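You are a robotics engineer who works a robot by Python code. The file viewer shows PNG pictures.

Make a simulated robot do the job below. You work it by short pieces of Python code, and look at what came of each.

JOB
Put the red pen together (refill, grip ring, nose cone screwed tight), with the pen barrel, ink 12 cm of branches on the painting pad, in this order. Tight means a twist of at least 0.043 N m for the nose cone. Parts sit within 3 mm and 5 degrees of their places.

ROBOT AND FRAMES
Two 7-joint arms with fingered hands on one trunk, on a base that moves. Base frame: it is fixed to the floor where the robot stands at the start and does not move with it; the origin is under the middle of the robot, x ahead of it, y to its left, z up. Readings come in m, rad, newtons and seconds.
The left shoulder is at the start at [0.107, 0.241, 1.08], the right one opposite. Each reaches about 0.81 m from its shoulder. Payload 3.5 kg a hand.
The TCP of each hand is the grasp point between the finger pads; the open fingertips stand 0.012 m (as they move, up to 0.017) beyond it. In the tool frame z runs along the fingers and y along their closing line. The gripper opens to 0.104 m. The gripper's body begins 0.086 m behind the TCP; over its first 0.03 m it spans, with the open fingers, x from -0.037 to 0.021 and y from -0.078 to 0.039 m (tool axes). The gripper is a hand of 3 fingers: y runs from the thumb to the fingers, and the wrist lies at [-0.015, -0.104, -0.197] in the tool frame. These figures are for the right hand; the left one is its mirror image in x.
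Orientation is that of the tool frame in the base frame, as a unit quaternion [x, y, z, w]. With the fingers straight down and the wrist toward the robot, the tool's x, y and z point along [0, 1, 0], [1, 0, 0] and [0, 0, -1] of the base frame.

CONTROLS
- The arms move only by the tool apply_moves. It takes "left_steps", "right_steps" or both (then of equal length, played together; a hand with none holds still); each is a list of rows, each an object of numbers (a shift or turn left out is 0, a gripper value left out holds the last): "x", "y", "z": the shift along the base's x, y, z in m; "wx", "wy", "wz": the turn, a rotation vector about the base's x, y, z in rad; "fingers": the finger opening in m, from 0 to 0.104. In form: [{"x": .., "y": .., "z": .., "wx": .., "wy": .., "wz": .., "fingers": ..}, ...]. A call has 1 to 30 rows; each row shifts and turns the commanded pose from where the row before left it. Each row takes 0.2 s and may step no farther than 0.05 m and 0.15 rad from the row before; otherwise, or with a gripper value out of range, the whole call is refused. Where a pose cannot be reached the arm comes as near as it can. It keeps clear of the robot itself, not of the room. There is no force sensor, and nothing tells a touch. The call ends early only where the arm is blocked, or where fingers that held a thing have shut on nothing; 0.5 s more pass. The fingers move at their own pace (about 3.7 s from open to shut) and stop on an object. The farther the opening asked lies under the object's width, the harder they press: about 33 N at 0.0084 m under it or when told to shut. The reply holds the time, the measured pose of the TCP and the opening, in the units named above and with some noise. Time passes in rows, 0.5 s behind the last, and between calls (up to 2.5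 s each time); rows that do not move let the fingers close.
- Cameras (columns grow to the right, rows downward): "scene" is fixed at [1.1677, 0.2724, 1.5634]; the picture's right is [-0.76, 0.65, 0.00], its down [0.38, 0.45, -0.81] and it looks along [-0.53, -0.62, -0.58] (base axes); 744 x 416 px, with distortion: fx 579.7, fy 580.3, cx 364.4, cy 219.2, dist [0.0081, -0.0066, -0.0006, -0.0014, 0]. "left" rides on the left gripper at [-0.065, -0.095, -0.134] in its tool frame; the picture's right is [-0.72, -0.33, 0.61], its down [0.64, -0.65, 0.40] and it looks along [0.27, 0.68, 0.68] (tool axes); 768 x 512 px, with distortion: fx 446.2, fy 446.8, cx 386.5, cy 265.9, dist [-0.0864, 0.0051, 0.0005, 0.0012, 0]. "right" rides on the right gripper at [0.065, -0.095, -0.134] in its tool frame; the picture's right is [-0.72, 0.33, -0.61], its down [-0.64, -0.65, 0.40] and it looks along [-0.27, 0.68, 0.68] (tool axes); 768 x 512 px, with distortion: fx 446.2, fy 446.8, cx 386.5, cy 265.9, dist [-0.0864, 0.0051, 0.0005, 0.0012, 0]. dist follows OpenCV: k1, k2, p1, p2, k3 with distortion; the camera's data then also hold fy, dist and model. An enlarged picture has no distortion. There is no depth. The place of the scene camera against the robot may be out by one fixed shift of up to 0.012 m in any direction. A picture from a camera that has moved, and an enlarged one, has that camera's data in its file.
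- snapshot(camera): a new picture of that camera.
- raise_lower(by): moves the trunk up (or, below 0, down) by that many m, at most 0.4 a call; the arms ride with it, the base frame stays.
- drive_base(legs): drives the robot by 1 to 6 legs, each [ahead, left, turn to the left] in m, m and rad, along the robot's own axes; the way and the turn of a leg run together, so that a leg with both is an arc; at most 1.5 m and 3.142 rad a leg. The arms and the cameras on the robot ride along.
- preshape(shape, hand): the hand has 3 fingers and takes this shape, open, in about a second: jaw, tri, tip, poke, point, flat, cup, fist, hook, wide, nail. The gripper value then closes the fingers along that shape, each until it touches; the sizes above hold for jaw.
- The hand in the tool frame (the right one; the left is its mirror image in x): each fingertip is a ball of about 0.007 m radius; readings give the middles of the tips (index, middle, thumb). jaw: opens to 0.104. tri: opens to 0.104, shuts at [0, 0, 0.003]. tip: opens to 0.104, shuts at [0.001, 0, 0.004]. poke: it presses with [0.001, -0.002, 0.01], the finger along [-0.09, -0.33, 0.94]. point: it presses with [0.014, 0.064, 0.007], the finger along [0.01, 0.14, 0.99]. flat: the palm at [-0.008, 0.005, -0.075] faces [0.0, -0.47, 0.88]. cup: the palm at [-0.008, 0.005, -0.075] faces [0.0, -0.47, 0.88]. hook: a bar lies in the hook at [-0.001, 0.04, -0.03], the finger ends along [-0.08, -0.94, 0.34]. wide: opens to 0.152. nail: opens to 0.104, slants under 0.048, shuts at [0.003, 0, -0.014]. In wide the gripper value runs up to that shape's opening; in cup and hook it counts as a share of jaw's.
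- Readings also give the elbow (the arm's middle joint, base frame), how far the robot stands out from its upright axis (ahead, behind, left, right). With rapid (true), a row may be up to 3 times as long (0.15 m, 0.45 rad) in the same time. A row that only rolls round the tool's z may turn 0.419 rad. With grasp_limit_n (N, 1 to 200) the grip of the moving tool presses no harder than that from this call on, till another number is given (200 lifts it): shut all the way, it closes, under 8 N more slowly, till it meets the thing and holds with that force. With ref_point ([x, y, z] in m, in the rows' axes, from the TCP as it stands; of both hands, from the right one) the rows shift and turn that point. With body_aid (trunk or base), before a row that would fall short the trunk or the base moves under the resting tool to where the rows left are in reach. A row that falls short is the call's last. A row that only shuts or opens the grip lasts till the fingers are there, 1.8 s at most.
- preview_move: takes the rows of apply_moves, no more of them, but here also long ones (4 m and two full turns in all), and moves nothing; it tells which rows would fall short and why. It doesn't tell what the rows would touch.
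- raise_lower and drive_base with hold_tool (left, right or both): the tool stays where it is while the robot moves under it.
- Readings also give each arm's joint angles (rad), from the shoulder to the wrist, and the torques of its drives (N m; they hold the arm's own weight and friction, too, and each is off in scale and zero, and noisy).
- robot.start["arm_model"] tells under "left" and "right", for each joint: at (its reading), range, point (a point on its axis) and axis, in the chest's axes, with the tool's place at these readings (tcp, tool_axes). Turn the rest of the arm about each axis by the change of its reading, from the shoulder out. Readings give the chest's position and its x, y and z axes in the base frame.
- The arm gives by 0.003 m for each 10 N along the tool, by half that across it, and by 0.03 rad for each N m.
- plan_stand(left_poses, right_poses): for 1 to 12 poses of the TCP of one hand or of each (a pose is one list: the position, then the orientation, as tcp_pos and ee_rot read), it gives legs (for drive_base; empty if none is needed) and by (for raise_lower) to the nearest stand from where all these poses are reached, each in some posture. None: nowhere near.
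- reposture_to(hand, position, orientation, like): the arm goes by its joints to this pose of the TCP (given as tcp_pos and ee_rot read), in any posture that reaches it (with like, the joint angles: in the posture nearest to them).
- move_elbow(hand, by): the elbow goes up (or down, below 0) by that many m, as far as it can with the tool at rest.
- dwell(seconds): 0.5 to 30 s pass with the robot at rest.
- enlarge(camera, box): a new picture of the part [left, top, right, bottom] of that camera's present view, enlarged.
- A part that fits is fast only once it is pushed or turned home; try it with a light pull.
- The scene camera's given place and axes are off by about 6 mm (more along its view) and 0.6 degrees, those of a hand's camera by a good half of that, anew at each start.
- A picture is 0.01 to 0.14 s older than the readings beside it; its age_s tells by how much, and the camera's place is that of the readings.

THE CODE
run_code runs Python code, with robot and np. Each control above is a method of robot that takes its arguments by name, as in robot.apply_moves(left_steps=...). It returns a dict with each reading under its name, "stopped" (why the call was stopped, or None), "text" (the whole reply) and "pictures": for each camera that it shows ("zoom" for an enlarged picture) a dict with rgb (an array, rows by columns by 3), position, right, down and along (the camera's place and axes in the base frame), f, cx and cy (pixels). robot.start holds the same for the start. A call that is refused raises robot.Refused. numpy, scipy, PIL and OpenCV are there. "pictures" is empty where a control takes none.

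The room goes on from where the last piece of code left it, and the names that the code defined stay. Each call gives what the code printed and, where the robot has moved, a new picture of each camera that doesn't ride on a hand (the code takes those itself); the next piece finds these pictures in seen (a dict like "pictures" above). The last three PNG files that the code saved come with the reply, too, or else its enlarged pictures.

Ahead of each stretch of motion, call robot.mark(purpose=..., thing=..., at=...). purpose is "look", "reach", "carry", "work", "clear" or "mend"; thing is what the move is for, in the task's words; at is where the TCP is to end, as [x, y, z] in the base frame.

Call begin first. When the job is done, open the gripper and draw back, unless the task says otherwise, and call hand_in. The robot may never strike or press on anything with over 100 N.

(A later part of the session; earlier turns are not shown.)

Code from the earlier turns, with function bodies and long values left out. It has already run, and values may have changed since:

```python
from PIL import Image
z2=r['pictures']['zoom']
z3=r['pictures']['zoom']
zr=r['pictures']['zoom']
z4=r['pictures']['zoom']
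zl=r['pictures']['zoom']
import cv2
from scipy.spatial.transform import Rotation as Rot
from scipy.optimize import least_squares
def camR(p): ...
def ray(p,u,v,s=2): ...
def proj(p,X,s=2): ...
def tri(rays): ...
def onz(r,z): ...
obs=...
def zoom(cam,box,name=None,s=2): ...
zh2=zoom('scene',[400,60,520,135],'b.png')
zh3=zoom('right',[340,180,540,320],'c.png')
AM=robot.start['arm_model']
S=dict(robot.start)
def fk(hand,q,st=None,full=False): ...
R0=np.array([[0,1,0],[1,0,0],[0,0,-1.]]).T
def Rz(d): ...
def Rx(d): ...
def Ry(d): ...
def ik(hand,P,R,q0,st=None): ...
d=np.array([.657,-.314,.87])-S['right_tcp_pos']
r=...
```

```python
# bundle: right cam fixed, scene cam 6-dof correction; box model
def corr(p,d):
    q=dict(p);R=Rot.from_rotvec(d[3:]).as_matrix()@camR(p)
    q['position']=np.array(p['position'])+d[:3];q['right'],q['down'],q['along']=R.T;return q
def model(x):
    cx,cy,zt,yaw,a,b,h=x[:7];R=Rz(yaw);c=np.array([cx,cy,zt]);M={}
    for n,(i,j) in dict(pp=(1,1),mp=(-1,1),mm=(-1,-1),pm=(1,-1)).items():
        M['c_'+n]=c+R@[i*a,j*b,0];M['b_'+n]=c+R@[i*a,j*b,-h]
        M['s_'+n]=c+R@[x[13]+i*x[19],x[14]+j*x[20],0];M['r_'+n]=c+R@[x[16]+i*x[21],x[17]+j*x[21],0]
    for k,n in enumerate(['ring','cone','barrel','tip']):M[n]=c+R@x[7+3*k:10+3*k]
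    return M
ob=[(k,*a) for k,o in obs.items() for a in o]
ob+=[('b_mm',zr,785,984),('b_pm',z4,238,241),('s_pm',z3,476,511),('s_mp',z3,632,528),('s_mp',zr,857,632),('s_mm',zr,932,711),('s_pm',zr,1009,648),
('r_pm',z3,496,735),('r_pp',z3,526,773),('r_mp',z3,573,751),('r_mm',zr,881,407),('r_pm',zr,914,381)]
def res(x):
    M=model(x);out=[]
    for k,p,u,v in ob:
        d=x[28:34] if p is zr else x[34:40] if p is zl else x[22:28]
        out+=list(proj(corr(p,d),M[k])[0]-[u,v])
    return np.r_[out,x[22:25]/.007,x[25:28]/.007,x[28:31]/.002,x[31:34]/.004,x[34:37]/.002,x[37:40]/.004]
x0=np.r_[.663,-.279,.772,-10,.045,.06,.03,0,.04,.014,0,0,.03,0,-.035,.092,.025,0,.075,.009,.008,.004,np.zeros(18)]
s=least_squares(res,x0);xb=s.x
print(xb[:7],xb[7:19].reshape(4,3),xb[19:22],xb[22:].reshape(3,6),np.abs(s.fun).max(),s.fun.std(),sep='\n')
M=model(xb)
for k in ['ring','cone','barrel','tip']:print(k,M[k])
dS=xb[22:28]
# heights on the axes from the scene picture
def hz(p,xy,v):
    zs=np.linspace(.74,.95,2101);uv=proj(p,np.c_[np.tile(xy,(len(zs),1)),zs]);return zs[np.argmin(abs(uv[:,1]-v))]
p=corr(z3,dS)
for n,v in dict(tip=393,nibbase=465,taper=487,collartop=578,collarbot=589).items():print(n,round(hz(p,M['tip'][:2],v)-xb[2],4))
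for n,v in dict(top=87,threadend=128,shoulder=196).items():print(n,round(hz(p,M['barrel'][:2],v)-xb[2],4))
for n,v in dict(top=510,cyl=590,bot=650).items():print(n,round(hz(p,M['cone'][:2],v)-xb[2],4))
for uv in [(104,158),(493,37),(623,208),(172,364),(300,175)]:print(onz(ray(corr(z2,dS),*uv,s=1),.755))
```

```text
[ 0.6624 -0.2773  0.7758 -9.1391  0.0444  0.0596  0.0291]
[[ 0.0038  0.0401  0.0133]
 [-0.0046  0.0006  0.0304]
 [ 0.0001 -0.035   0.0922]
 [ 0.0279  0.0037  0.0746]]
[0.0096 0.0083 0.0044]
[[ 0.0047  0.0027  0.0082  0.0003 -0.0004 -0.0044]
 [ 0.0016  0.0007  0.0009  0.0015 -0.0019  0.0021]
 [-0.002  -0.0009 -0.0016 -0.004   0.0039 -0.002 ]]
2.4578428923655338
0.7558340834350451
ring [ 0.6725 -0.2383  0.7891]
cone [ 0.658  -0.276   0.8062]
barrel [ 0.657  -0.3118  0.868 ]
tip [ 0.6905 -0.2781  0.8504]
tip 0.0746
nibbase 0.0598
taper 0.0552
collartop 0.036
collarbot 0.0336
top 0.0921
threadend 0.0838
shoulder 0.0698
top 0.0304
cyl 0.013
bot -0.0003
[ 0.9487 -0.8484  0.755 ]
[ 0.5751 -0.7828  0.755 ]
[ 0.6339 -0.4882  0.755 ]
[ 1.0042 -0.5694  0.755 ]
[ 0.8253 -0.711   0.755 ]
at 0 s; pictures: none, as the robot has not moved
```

```python
LOG=[]
def upd(r,show=True):
    global S
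    if 'right_tcp_pos' in r:
        S=dict(r);LOG.append({k:v for k,v in r.items() if k not in('pictures','text')})
    if show:
        Rm=Rot.from_quat(S['right_ee_rot']).as_matrix()
        print('t',S['clock'],'stopped',r['stopped'],'tcp',S['right_tcp_pos'],'err mm',((np.array(S['right_tcp_pos'])-CP)*1000).round(1),'rot err deg',np.degrees(Rot.from_matrix(Rm@CR.T).as_rotvec()).round(2))
        print(' open',S['right_opening'],'tips',np.array(S['right_fingertips']).tolist());print(' q',S['right_joint angles'],'tq',S['right_joint torques'],'base',S['robot x, y, heading'],'chest',S['chest position'])
    return r
CP=np.array(S['right_tcp_pos'],float);CR=Rot.from_quat(S['right_ee_rot']).as_matrix()
def rows_from(poses,P0=None,R0_=None):
    P=CP if P0 is None else P0;R=CR if R0_ is None else R0_;rows=[]
    for p,r in poses:
        d=p-P;w=Rot.from_matrix(r@R.T).as_rotvec()
        rows.append(dict(x=float(d[0]),y=float(d[1]),z=float(d[2]),wx=float(w[0]),wy=float(w[1]),wz=float(w[2])));P,R=p,r
    return rows
def seg(P0,R0_,P1,R1,n=None,v=0.03,w=0.09,ease=True):
    P0=np.array(P0,float);P1=np.array(P1,float);rv=Rot.from_matrix(R1@R0_.T).as_rotvec()
    if n is None:n=max(1,int(np.ceil(max(np.linalg.norm(P1-P0)/v,np.linalg.norm(rv)/w))))
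    ts=np.arange(1,n+1)/n
    if ease:ts=ts*ts*(3-2*ts)
    return [(P0+(P1-P0)*t,Rot.from_rotvec(rv*t).as_matrix()@R0_) for t in ts]
def play(poses,fingers=None,show=True,**kw):
    global CP,CR
    rows=rows_from(poses)
    if fingers is not None:
        if np.isscalar(fingers):rows[0]['fingers']=float(fingers)
        else:
            for i,f in fingers.items():rows[i]['fingers']=float(f)
    r=robot.apply_moves(right_steps=rows,**kw)
    CP,CR=np.array(poses[-1][0]),np.array(poses[-1][1])
    if r['stopped']:print('STOPPED',r['text'])
    return upd(r,show)
def go(P,R=None,n=None,fingers=None,v=0.03,w=0.09,**kw):
    return play(seg(CP,CR,P,CR if R is None else R,n,v,w),fingers,**kw)
Rg=Rz(-15)@R0
Pa=np.array([.6905,-.279,.875])
robot.mark(purpose='reach',thing='refill',at=[.6905,-.279,.825])
r=upd(robot.preshape(shape='tip',hand='right'))
r=go(Pa,Rg,fingers=0.03)
print(r['text']);print(r['pictures'].keys())
p1=robot.snapshot(camera='right')['pictures']['right'];Image.fromarray(p1['rgb']).resize((1536,1024),Image.LANCZOS).save('a.png')
s1=zoom('scene',[290,220,470,380],'b.png')
```

```text
t 0.9 stopped None tcp [0.406, -0.3514, 1.1128] err mm [0. 0. 0.] rot err deg [0. 0. 0.]
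 open 0.1029 tips [[0.0008, 0.0577, 0.0035], [-0.0091, -0.0043, -0.0417], [0.0001, -0.0589, 0.0018]]
 q [1.723, 1.257, -0.466, 2.154, 1.604, -2.011, 0.784] tq [4.84, 0.7, 3.05, -1.94, -0.38, 0.34, 0.01] base [-0.0021, 0.0014, -0.001] chest [0.0871, -0.0001, 1.0847]
t 3.9 stopped None tcp [0.6907, -0.2788, 0.8756] err mm [0.2 0.2 0.6] rot err deg [0.18 0.14 0.14]
 open 0.0303 tips [[0.0, 0.0225, 0.0043], [-0.0098, -0.0038, -0.0468], [0.0001, -0.0229, 0.0034]]
 q [1.471, 0.656, -1.025, 1.405, 0.749, -1.414, 0.86] tq [10.45, 1.74, 4.76, 2.26, -0.52, 0.44, 0.04] base [-0.0021, 0.0014, -0.001] chest [0.087, -0.0001, 1.085]
clock: 3.9
left_tcp_pos: [0.5648, 0.0317, 1.2044]
left_ee_rot: [0.707, 0.707, 0.0, -0.001]
left_opening: 0.1035
left_shape: jaw
left_fingertips: [[-0.0051, 0.0572, 0.0024], [0.0114, 0.059, 0.0039], [0.0004, -0.0586, 0.0018]]
left_joint angles: [2.204, 0.054, -0.925, 1.168, 1.037, -2.009, 0.906]
left_joint torques: [13.49, 0.93, 4.86, 0.28, -0.54, 0.52, -0.08]
left_elbow: [0.3792, 0.2346, 1.2083]
right_tcp_pos: [0.6907, -0.2788, 0.8756]
right_ee_rot: [0.793, 0.61, 0.0, -0.002]
right_opening: 0.0303
right_shape: tip
right_fingertips: [[0.0, 0.0225, 0.0043], [-0.0098, -0.0038, -0.0468], [0.0001, -0.0229, 0.0034]]
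right_joint angles: [1.471, 0.656, -1.025, 1.405, 0.749, -1.414, 0.86]
right_joint torques: [10.45, 1.74, 4.76, 2.26, -0.52, 0.44, 0.04]
right_elbow: [0.352, -0.4063, 1.0068]
right joints allow a turn about the tool's z of: [1.396, -1.396]
trunk travel left (down, up): [-0.179, 0.575]
robot x, y, heading: [-0.0021, 0.0014, -0.001]
stands out: [0.74, 0.24, 0.309, 0.482]
chest position: [0.087, -0.0001, 1.085]
chest axes: [[0.9698, 0.0, -0.2438], [0.0, 1.0, 0.0], [0.2438, 0.0, 0.9698]]
dict_keys([])
at 4 s; pictures: scene, a.png, b.png
```

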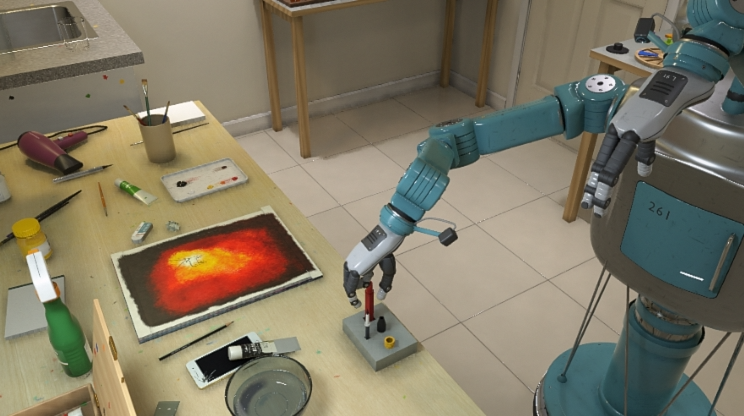

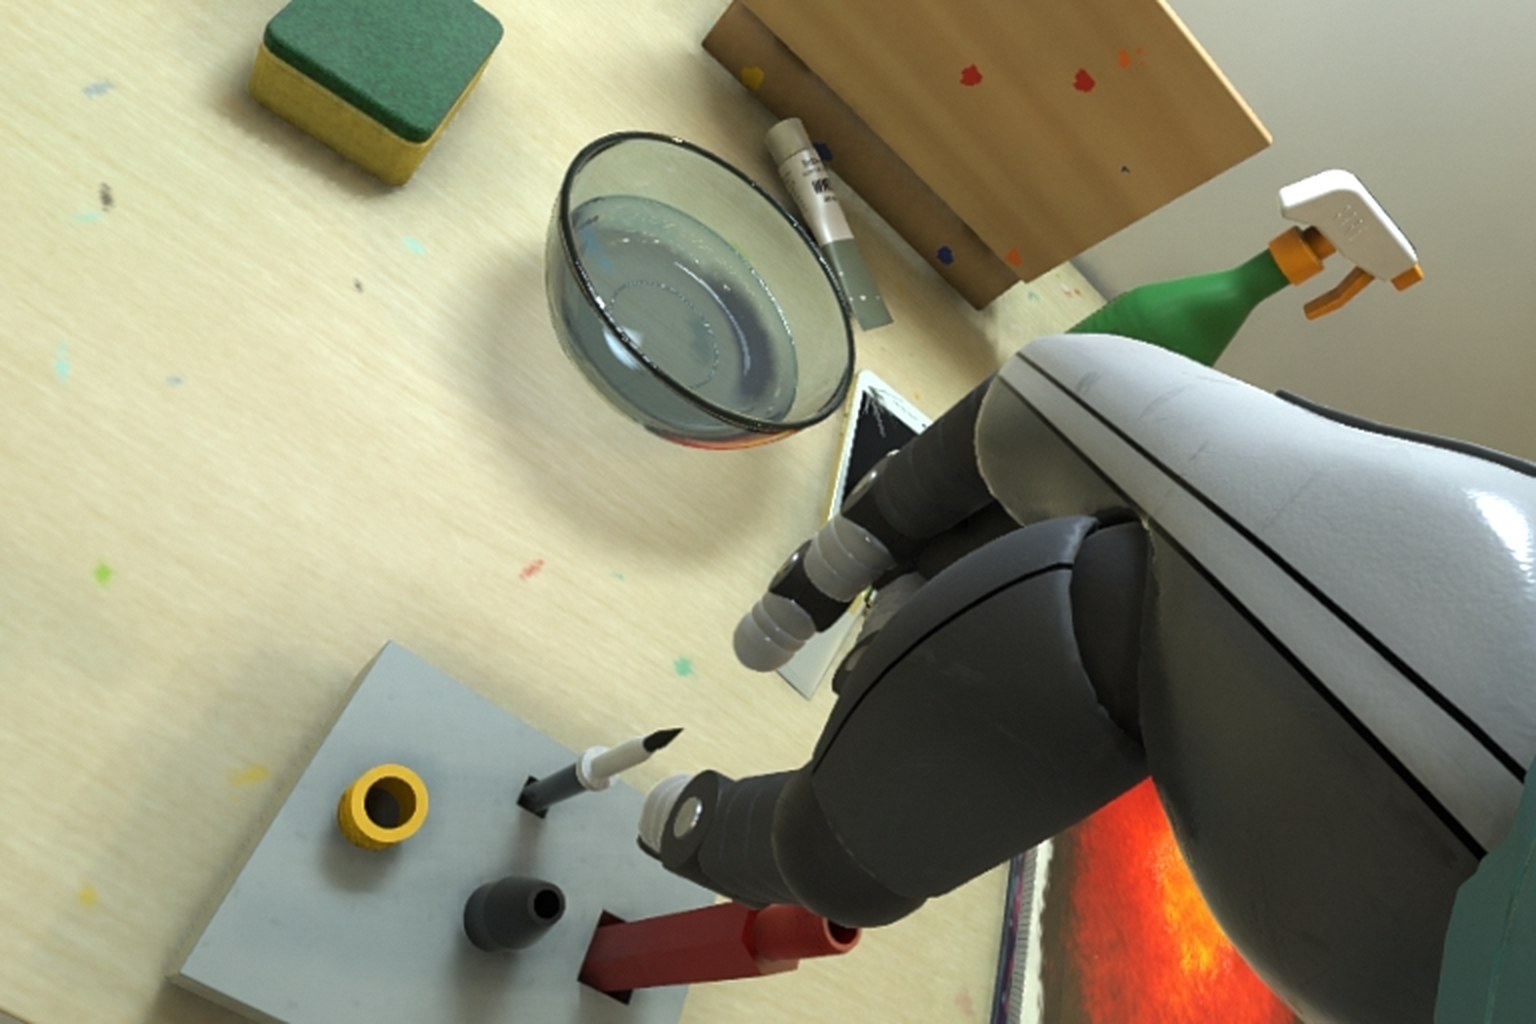

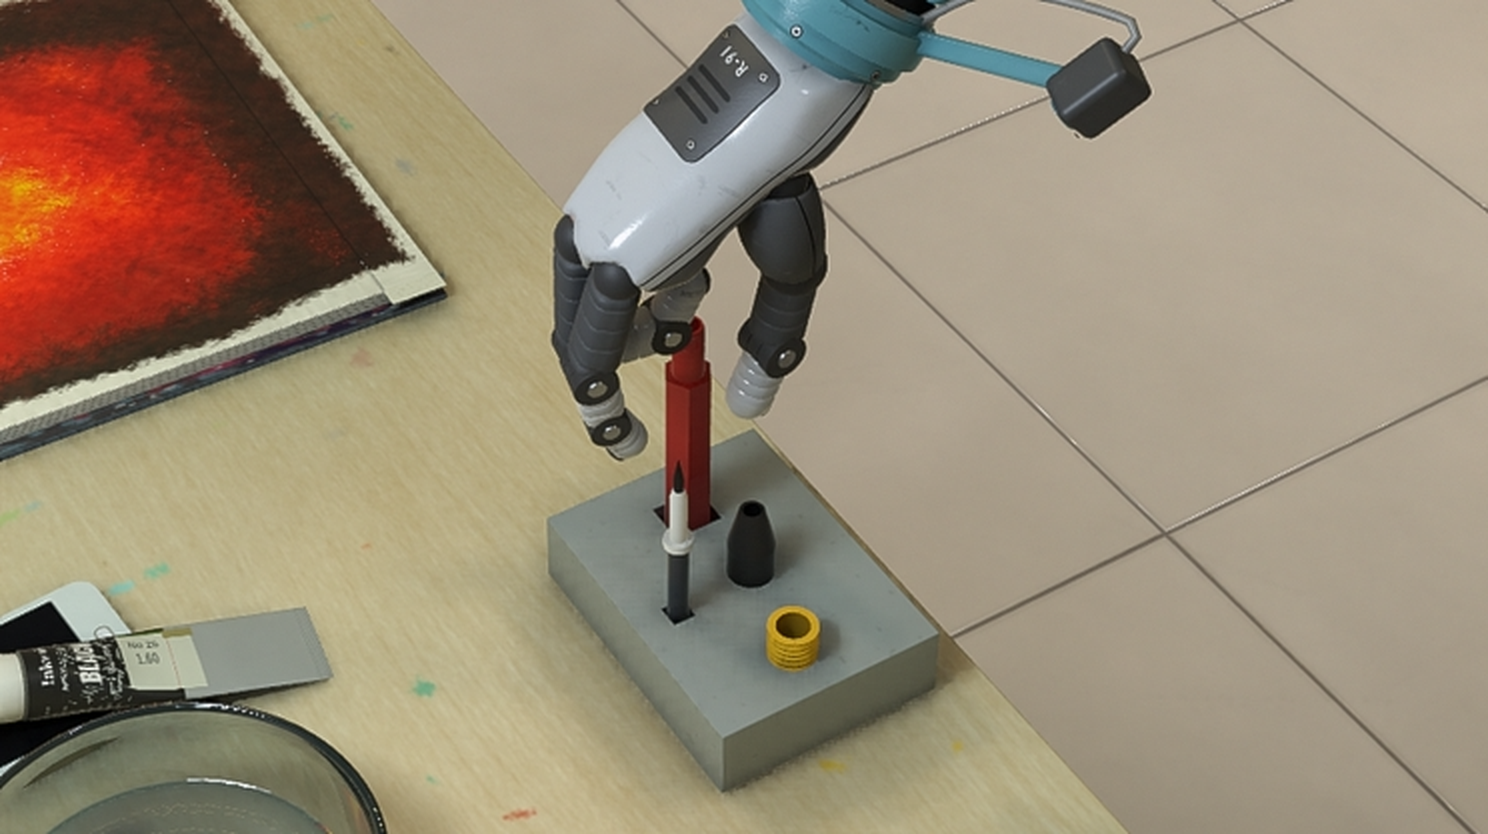

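```python
S1=dict(S)
h1a=zoom('right',[75,300,375,512],'a.png')
h1b=zoom('right',[270,290,470,490],'b.png')
s1b=zoom('scene',[320,255,440,325],'c.png')
for p in(h1a,h1b,s1b):print({k:v for k,v in p.items() if k!='rgb'})
```

```text
{'position': array([ 0.6151, -0.1934,  1.0103]), 'right': array([ 0.1324, -0.7801,  0.6115]), 'down': array([-0.7961, -0.4513, -0.4033]), 'along': array([ 0.5905, -0.4333, -0.6807]), 'f': 984.6, 'cx': 769.7, 'cy': -75.3, 'age_s': 0.04}
{'position': array([ 0.6151, -0.1934,  1.0103]), 'right': array([ 0.1324, -0.7801,  0.6115]), 'down': array([-0.7961, -0.4513, -0.4033]), 'along': array([ 0.5905, -0.4333, -0.6807]), 'f': 1107.4, 'cx': 427.0, 'cy': -59.9, 'age_s': 0.04}
{'position': array([1.1677, 0.2724, 1.5634]), 'right': array([-0.7616,  0.6481,  0.    ]), 'down': array([ 0.3789,  0.4453, -0.8112]), 'along': array([-0.5257, -0.6178, -0.5847]), 'f': 3454.2, 'cx': 278.9, 'cy': -213.4, 'age_s': 0.022}
at 4 s; pictures: a.png, b.png, c.png
```

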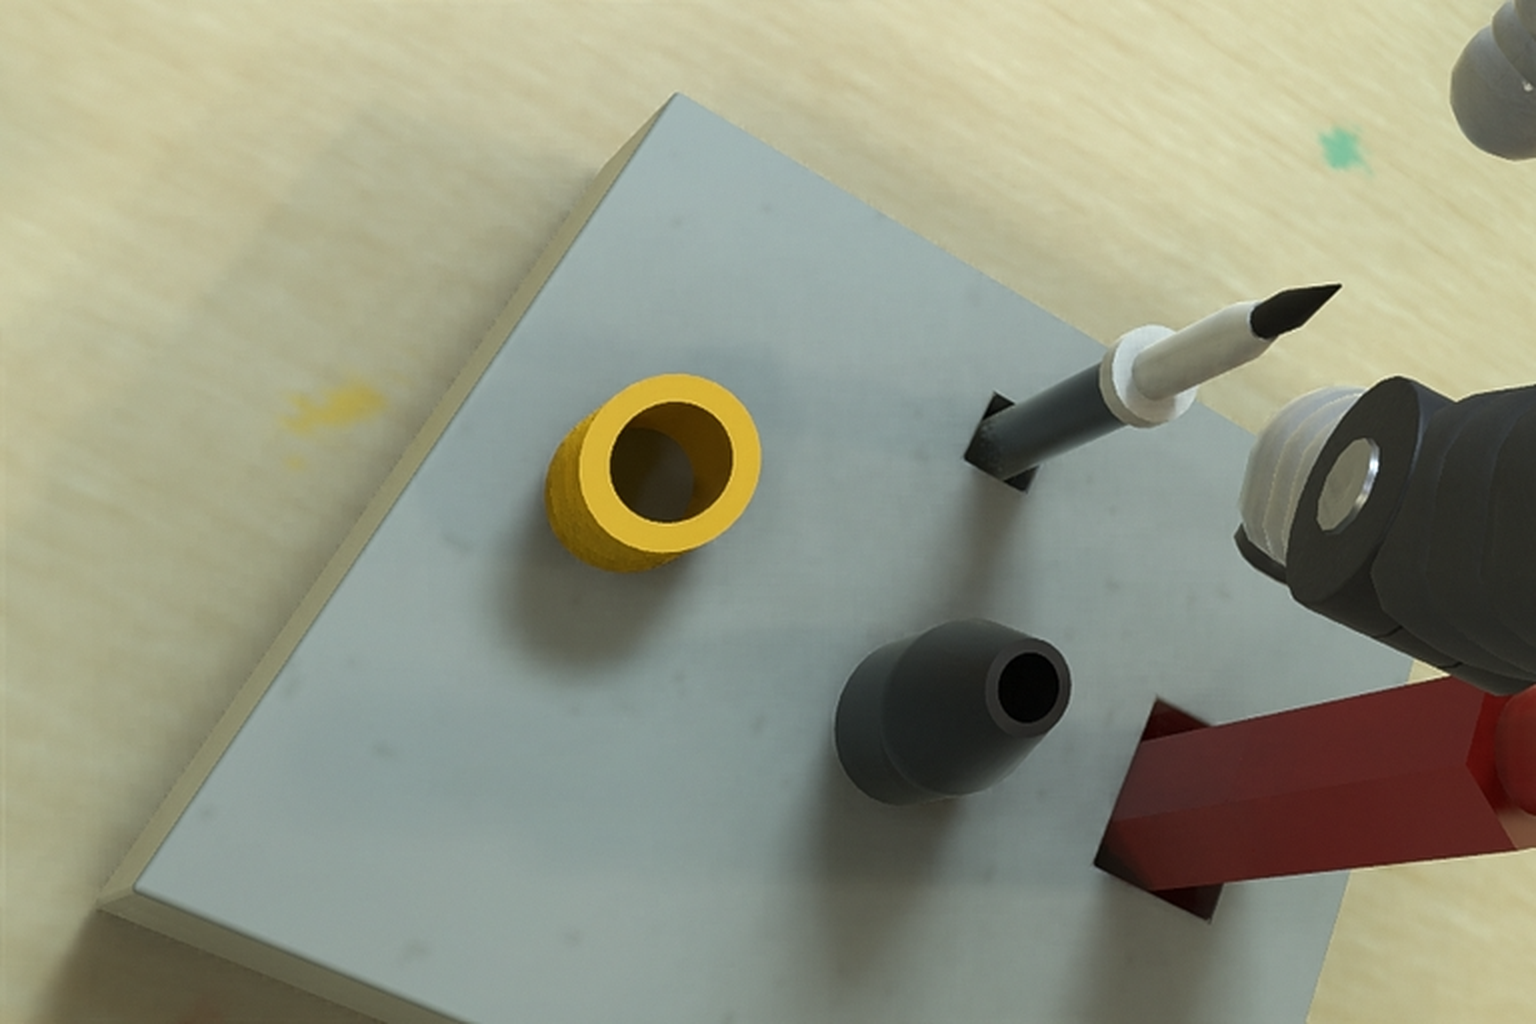

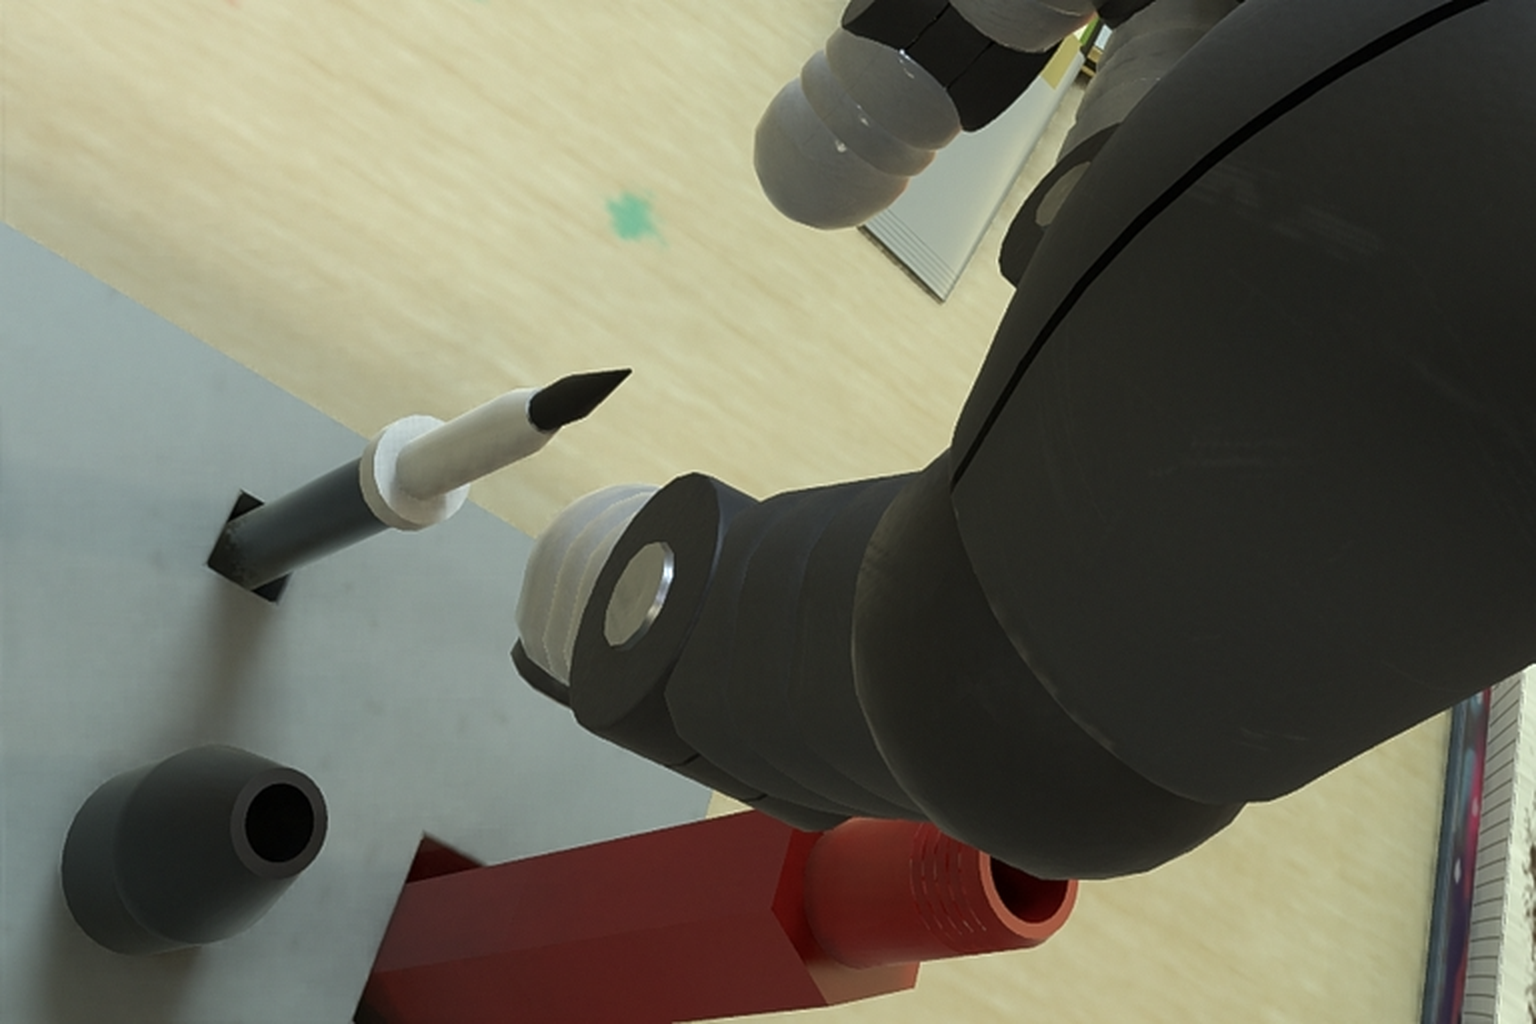

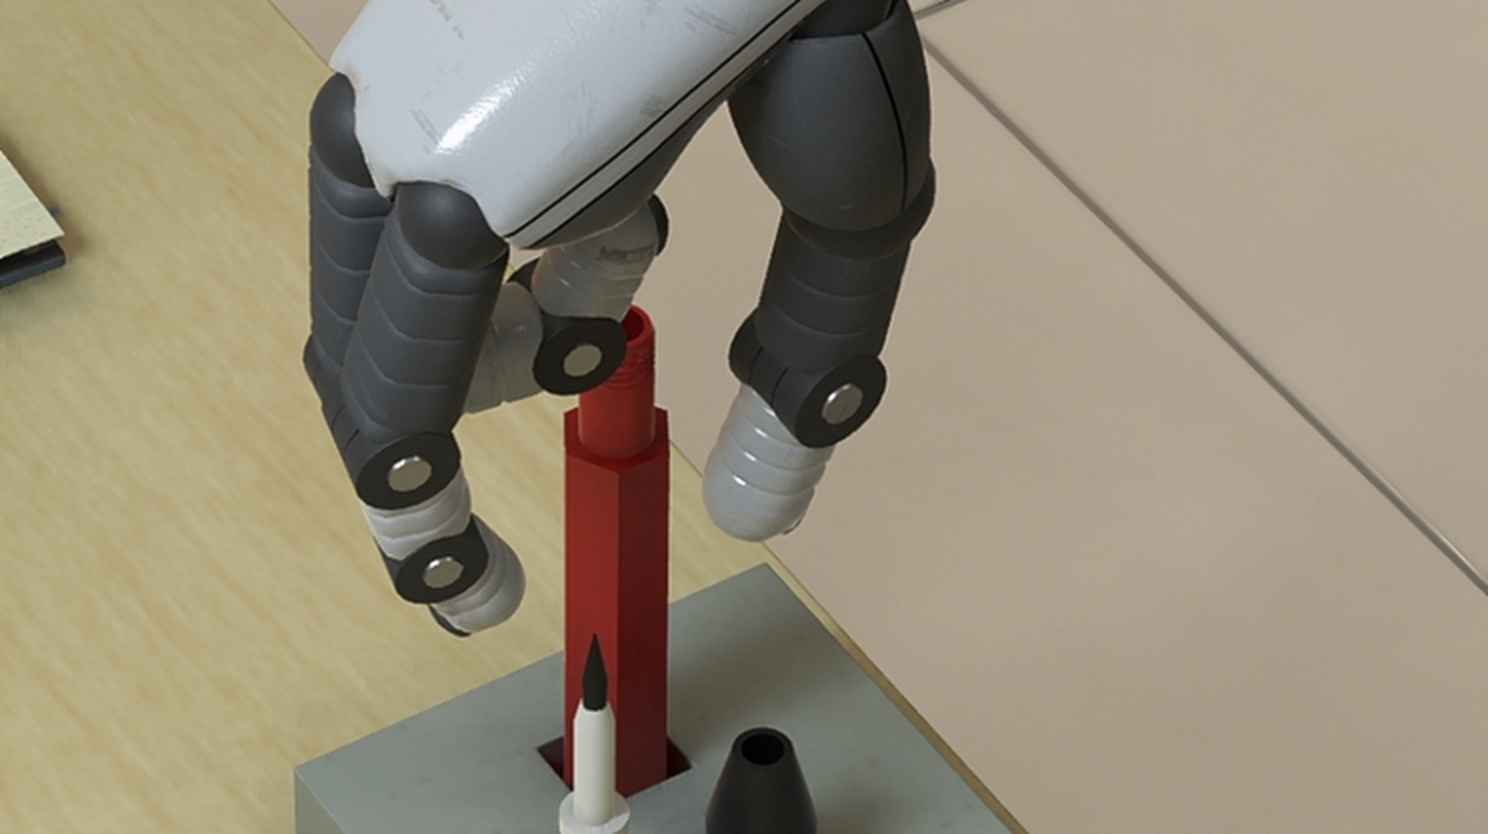

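```python
def corrH(p,d):
    q=dict(p);R=camR(p);q['position']=np.array(p['position'])+R@d[:3]
    q['right'],q['down'],q['along']=(R@Rot.from_rotvec(d[3:]).as_matrix()).T;return q
def toolpose(st):return np.array(st['right_tcp_pos']),Rot.from_quat(st['right_ee_rot']).as_matrix()
def tipw(st,i):
    P,R=toolpose(st);return P+R@np.array(st['right_fingertips'][i])
S0=robot.start
for st,p in((S0,zr),(S1,h1a)):
    P,R=toolpose(st);print(R.T@(p['position']-P),(R.T@camR(p)).T.ravel())
# obs: (key or 3D point, picture, u, v, sigma, group)
OB=[(k,p,u,v,1.,0 if p is zr else 'S') for k,p,u,v in ob if p is not zl]
OB+=[(k,h1a,u,v,1.5,1) for k,u,v in [('c_pp',678,92),('c_mp',133,888),('b_mp',100,907),('ring',670.5,462),('cone',1028.5,687),('tip',1342,285),('r_pp',996,391),('r_mp',962,458),('r_mm',1027,493),('s_pp',1157,696),('s_mp',1092,865),('s_mm',1211,923)]]
OB+=[('tip',h1b,632,370,1.5,1),('barrel',h1b,1028,886,3,1),('cone',h1b,279,822,1.5,1)]
OB+=[(tipw(S1,0),h1b,830,153,4,1),(tipw(S1,2),s1b,755,489,3,'S'),(tipw(S1,0),s1b,478,585,3,'S'),(tipw(S0,2),zh2,987,496,3,'S'),(tipw(S0,0),zh2,542,719,3,'S'),(tipw(S0,0),zh3,460,563,6,0),(tipw(S0,1),zh3,634,727,6,0)]
def bundle(OB,ng):
    def res(x):
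        M=model(x);out=[]
        for k,p,u,v,sg,g in OB:
            if g=='S':q=corr(p,x[22:28])
            else:
                q=corrH(p,x[28:34])
                if isinstance(k,str):q=corr(q,x[34+6*g:40+6*g])
            out+=list((proj(q,M[k] if isinstance(k,str) else k)[0]-[u,v])/sg)
        return np.r_[out,x[22:25]/.007,x[25:28]/.007,x[28:31]/.002,x[31:34]/.004,(x[34:].reshape(-1,6)/([.0003]*3+[.001]*3)).ravel()]
    s=least_squares(res,np.r_[xb[:28],np.zeros(6+6*ng)],x_scale='jac');return s
s=bundle(OB,2);x=s.x
print(x[:7],x[7:19].reshape(4,3),x[19:22],x[22:].reshape(-1,6),np.abs(s.fun).max(),s.fun.std(),sep='\n')
print(s.fun[2*len(OB)-14:2*len(OB)].round(1))
print(np.sqrt(np.diag(np.linalg.inv(s.jac.T@s.jac)))[:4])
xb=x;M=model(x);dS=x[22:28];dH=x[28:34]
for k in ['ring','cone','barrel','tip']:print(k,M[k])
P,R=toolpose(S1)
X,e=tri([ray(corr(s1b,dS),583,359),ray(corrH(h1b,dH),1062,195)]);print('middle DIP pin',R.T@(X-P),e)
X,e=tri([ray(corr(s1b,dS),843,403),ray(corrH(h1b,dH),636,594)]);print('thumb pin',R.T@(X-P),e)
X,e=tri([ray(corr(z3,dS),535,578),ray(corrH(h1b,dH),421,470)]);print('collar',X,e)
```

```text
[ 0.0648 -0.0956 -0.1336] [-0.7192  0.3284 -0.6123 -0.6413 -0.6529  0.4031 -0.2674  0.6826  0.6802]
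[ 0.0635 -0.0954 -0.1342] [-0.7185  0.3262 -0.6143 -0.6413 -0.6524  0.4038 -0.269   0.6841  0.6779]
[ 0.6657 -0.279   0.7804 -9.2331  0.0445  0.0595  0.029 ]
[[ 0.0039  0.0403  0.0131]
 [-0.0045  0.0006  0.0302]
 [ 0.     -0.035   0.0917]
 [ 0.028   0.0039  0.0744]]
[0.0097 0.0083 0.0045]
[[ 0.0111  0.0013  0.0102 -0.0012  0.0024 -0.006 ]
 [ 0.0018 -0.0029 -0.0007  0.0038  0.0038  0.0025]
 [ 0.0002 -0.0001  0.0005 -0.0005 -0.0019  0.0003]
 [-0.0001  0.0001 -0.0004  0.0009  0.0017 -0.0001]]
5.506193570111843
1.1578557747400409
[-3.9 -0.6  0.5  0.3 -0.2  1.3 -0.3  0.4 -0.5 -2.1  2.9  0.5  1.6 -0. ]
[0.0003 0.0003 0.0004 0.0835]
ring [ 0.676  -0.2399  0.7935]
cone [ 0.6614 -0.2776  0.8105]
barrel [ 0.6601 -0.3135  0.8721]
tip [ 0.694  -0.2797  0.8547]
middle DIP pin [-0.0024  0.0044 -0.0314] [0.2, 0.2]
thumb pin [ 0.0087 -0.032  -0.0175] [0.3, 0.3]
collar [ 0.6944 -0.2796  0.8171] [0.5, 0.5]
at 4 s; pictures: none, as the robot has not moved
```

```python
P_,R_=toolpose(S0);tc=R_.T@(zr['position']-P_);Rc=R_.T@camR(zr)
def tp(p):
    R=camR(p)@Rc.T;return p['position']-R@tc,R
for i in range(3):
    p=robot.snapshot(camera='right')['pictures']['right'];P,R=tp(p);print(P,np.degrees(Rot.from_matrix(R@CR.T).as_rotvec()))
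P,R=tp(p1);print('p1',P,np.degrees(Rot.from_matrix(R@CR.T).as_rotvec()))
P,R=tp(h1a);print('h1a',P)
T1=np.array(S1['right_fingertips'])
OB[-7]=(P+R@T1[0],)+OB[-7][1:];OB[-6]=(P+R@T1[2],)+OB[-6][1:];OB[-5]=(P+R@T1[0],)+OB[-5][1:]
s=bundle(OB,2);x=s.x
print(x[:7],x[7:19].reshape(4,3),x[19:22],x[22:].reshape(-1,6),np.abs(s.fun).max(),s.fun.std(),sep='\n')
print(s.fun[:2*len(OB)].round(1))
xb=x;M=model(x);dS=x[22:28];dH=x[28:34]
for k in ['ring','cone','barrel','tip']:print(k,M[k])
X,e=tri([ray(corr(z3,dS),535,578),ray(corrH(h1b,dH),421,470)]);print('collar',X,e)
```

```text
[ 0.6908 -0.2805  0.8766] [0.0563 0.0162 0.0857]
[ 0.6908 -0.2805  0.8766] [0.0563 0.0162 0.0857]
[ 0.6908 -0.2805  0.8766] [0.0563 0.0162 0.0857]
p1 [ 0.6908 -0.2805  0.8766] [0.0563 0.0162 0.0857]
h1a [ 0.6908 -0.2805  0.8766]
[ 0.6658 -0.2801  0.7812 -9.3732  0.0444  0.0594  0.029 ]
[[ 0.0039  0.0402  0.0131]
 [-0.0045  0.0007  0.0301]
 [-0.     -0.0349  0.0916]
 [ 0.028   0.0039  0.0743]]
[0.0096 0.0083 0.0044]
[[ 0.0113 -0.0021  0.0103 -0.0012  0.0016 -0.0087]
 [ 0.0027 -0.0031 -0.0001  0.0025  0.0039  0.0038]
 [ 0.0002 -0.0001  0.0004 -0.0004 -0.0021  0.0001]
 [-0.0002 -0.0001 -0.0003  0.0004  0.0016 -0.0006]]
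5.344720753514366
1.051422233856348
[ 0.2 -1.3 -0.4  1.1  0.8 -1.9 -0.4 -0.5 -0.4  1.   1.1  0.2 -0.2  0.6  0.3 -1.  -0.2 -1.6  0.1 -0.9 -2.1  0.9  1.   0.6  0.9 -0.   0.4  1.   1.1 -0.8  0.7
  0.5 -0.3 -0.2  0.5  0.4  0.7 -0.7 -1.   1.4  0.7 -0.3  0.  -1.3  2.2  0.4  0.7  0.8  0.7  0.8  0.3 -0.3 -2.1  1.3 -1.7  0.4  0.6 -0.4 -2.9 -0.3 -0.6  0.
 -1.3  0.9  1.   0.5 -2.1 -2.7  0.2  0.2 -0.1  0.5  0.2  0.9  0.2  0.7  1.5  0.1 -0.5 -0.3  0.1  1.7  0.9  0.5 -0.7 -0.4  0.1  1.   0.  -5.3  0.1  0.7 -0.9
 -0.  -0.2 -0.7 -1.1  0.4  0.2  0.6  0.3 -1.5  0.5  0.  -0.7 -0.5]
ring [ 0.6762 -0.2411  0.7943]
cone [ 0.6615 -0.2788  0.8113]
barrel [ 0.6601 -0.3146  0.8728]
tip [ 0.694  -0.2809  0.8554]
collar [ 0.6946 -0.2805  0.818 ] [0.3, 0.3]
at 4 s; pictures: none, as the robot has not moved
```

```python
print('fk',fk('right',S['right_joint angles'])[0])
r=go(CP+[.0037,-.0003,-.0442],n=7,fingers=0.016)
S2=dict(S)
h2=zoom('right',[270,270,470,470],'a.png');print(tp(h2)[0],'fk',fk('right',S['right_joint angles'])[0],'cmd',CP)
s2=zoom('scene',[310,280,430,350],'b.png')
h2w=zoom('right',[120,270,470,512],'c.png')
```

```text
fk [ 0.6898 -0.2789  0.8744]
t 5.6 stopped None tcp [0.694, -0.2778, 0.8309] err mm [-0.2  1.5  0.1] rot err deg [ 0.16 -0.02  0.14]
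 open 0.0153 tips [[-0.0001, 0.0138, 0.0042], [-0.0098, -0.0038, -0.0468], [-0.0004, -0.0171, 0.0031]]
 q [1.395, 0.642, -1.038, 1.37, 0.695, -1.325, 0.878] tq [10.73, 1.82, 4.68, 2.03, -0.5, 0.39, 0.06] base [-0.0021, 0.0014, -0.001] chest [0.0869, -0.0001, 1.085]
[ 0.6958 -0.2786  0.8316] fk [ 0.6936 -0.2786  0.8311] cmd [ 0.6942 -0.2793  0.8308]
at 6 s; pictures: scene, a.png, b.png, c.png
```

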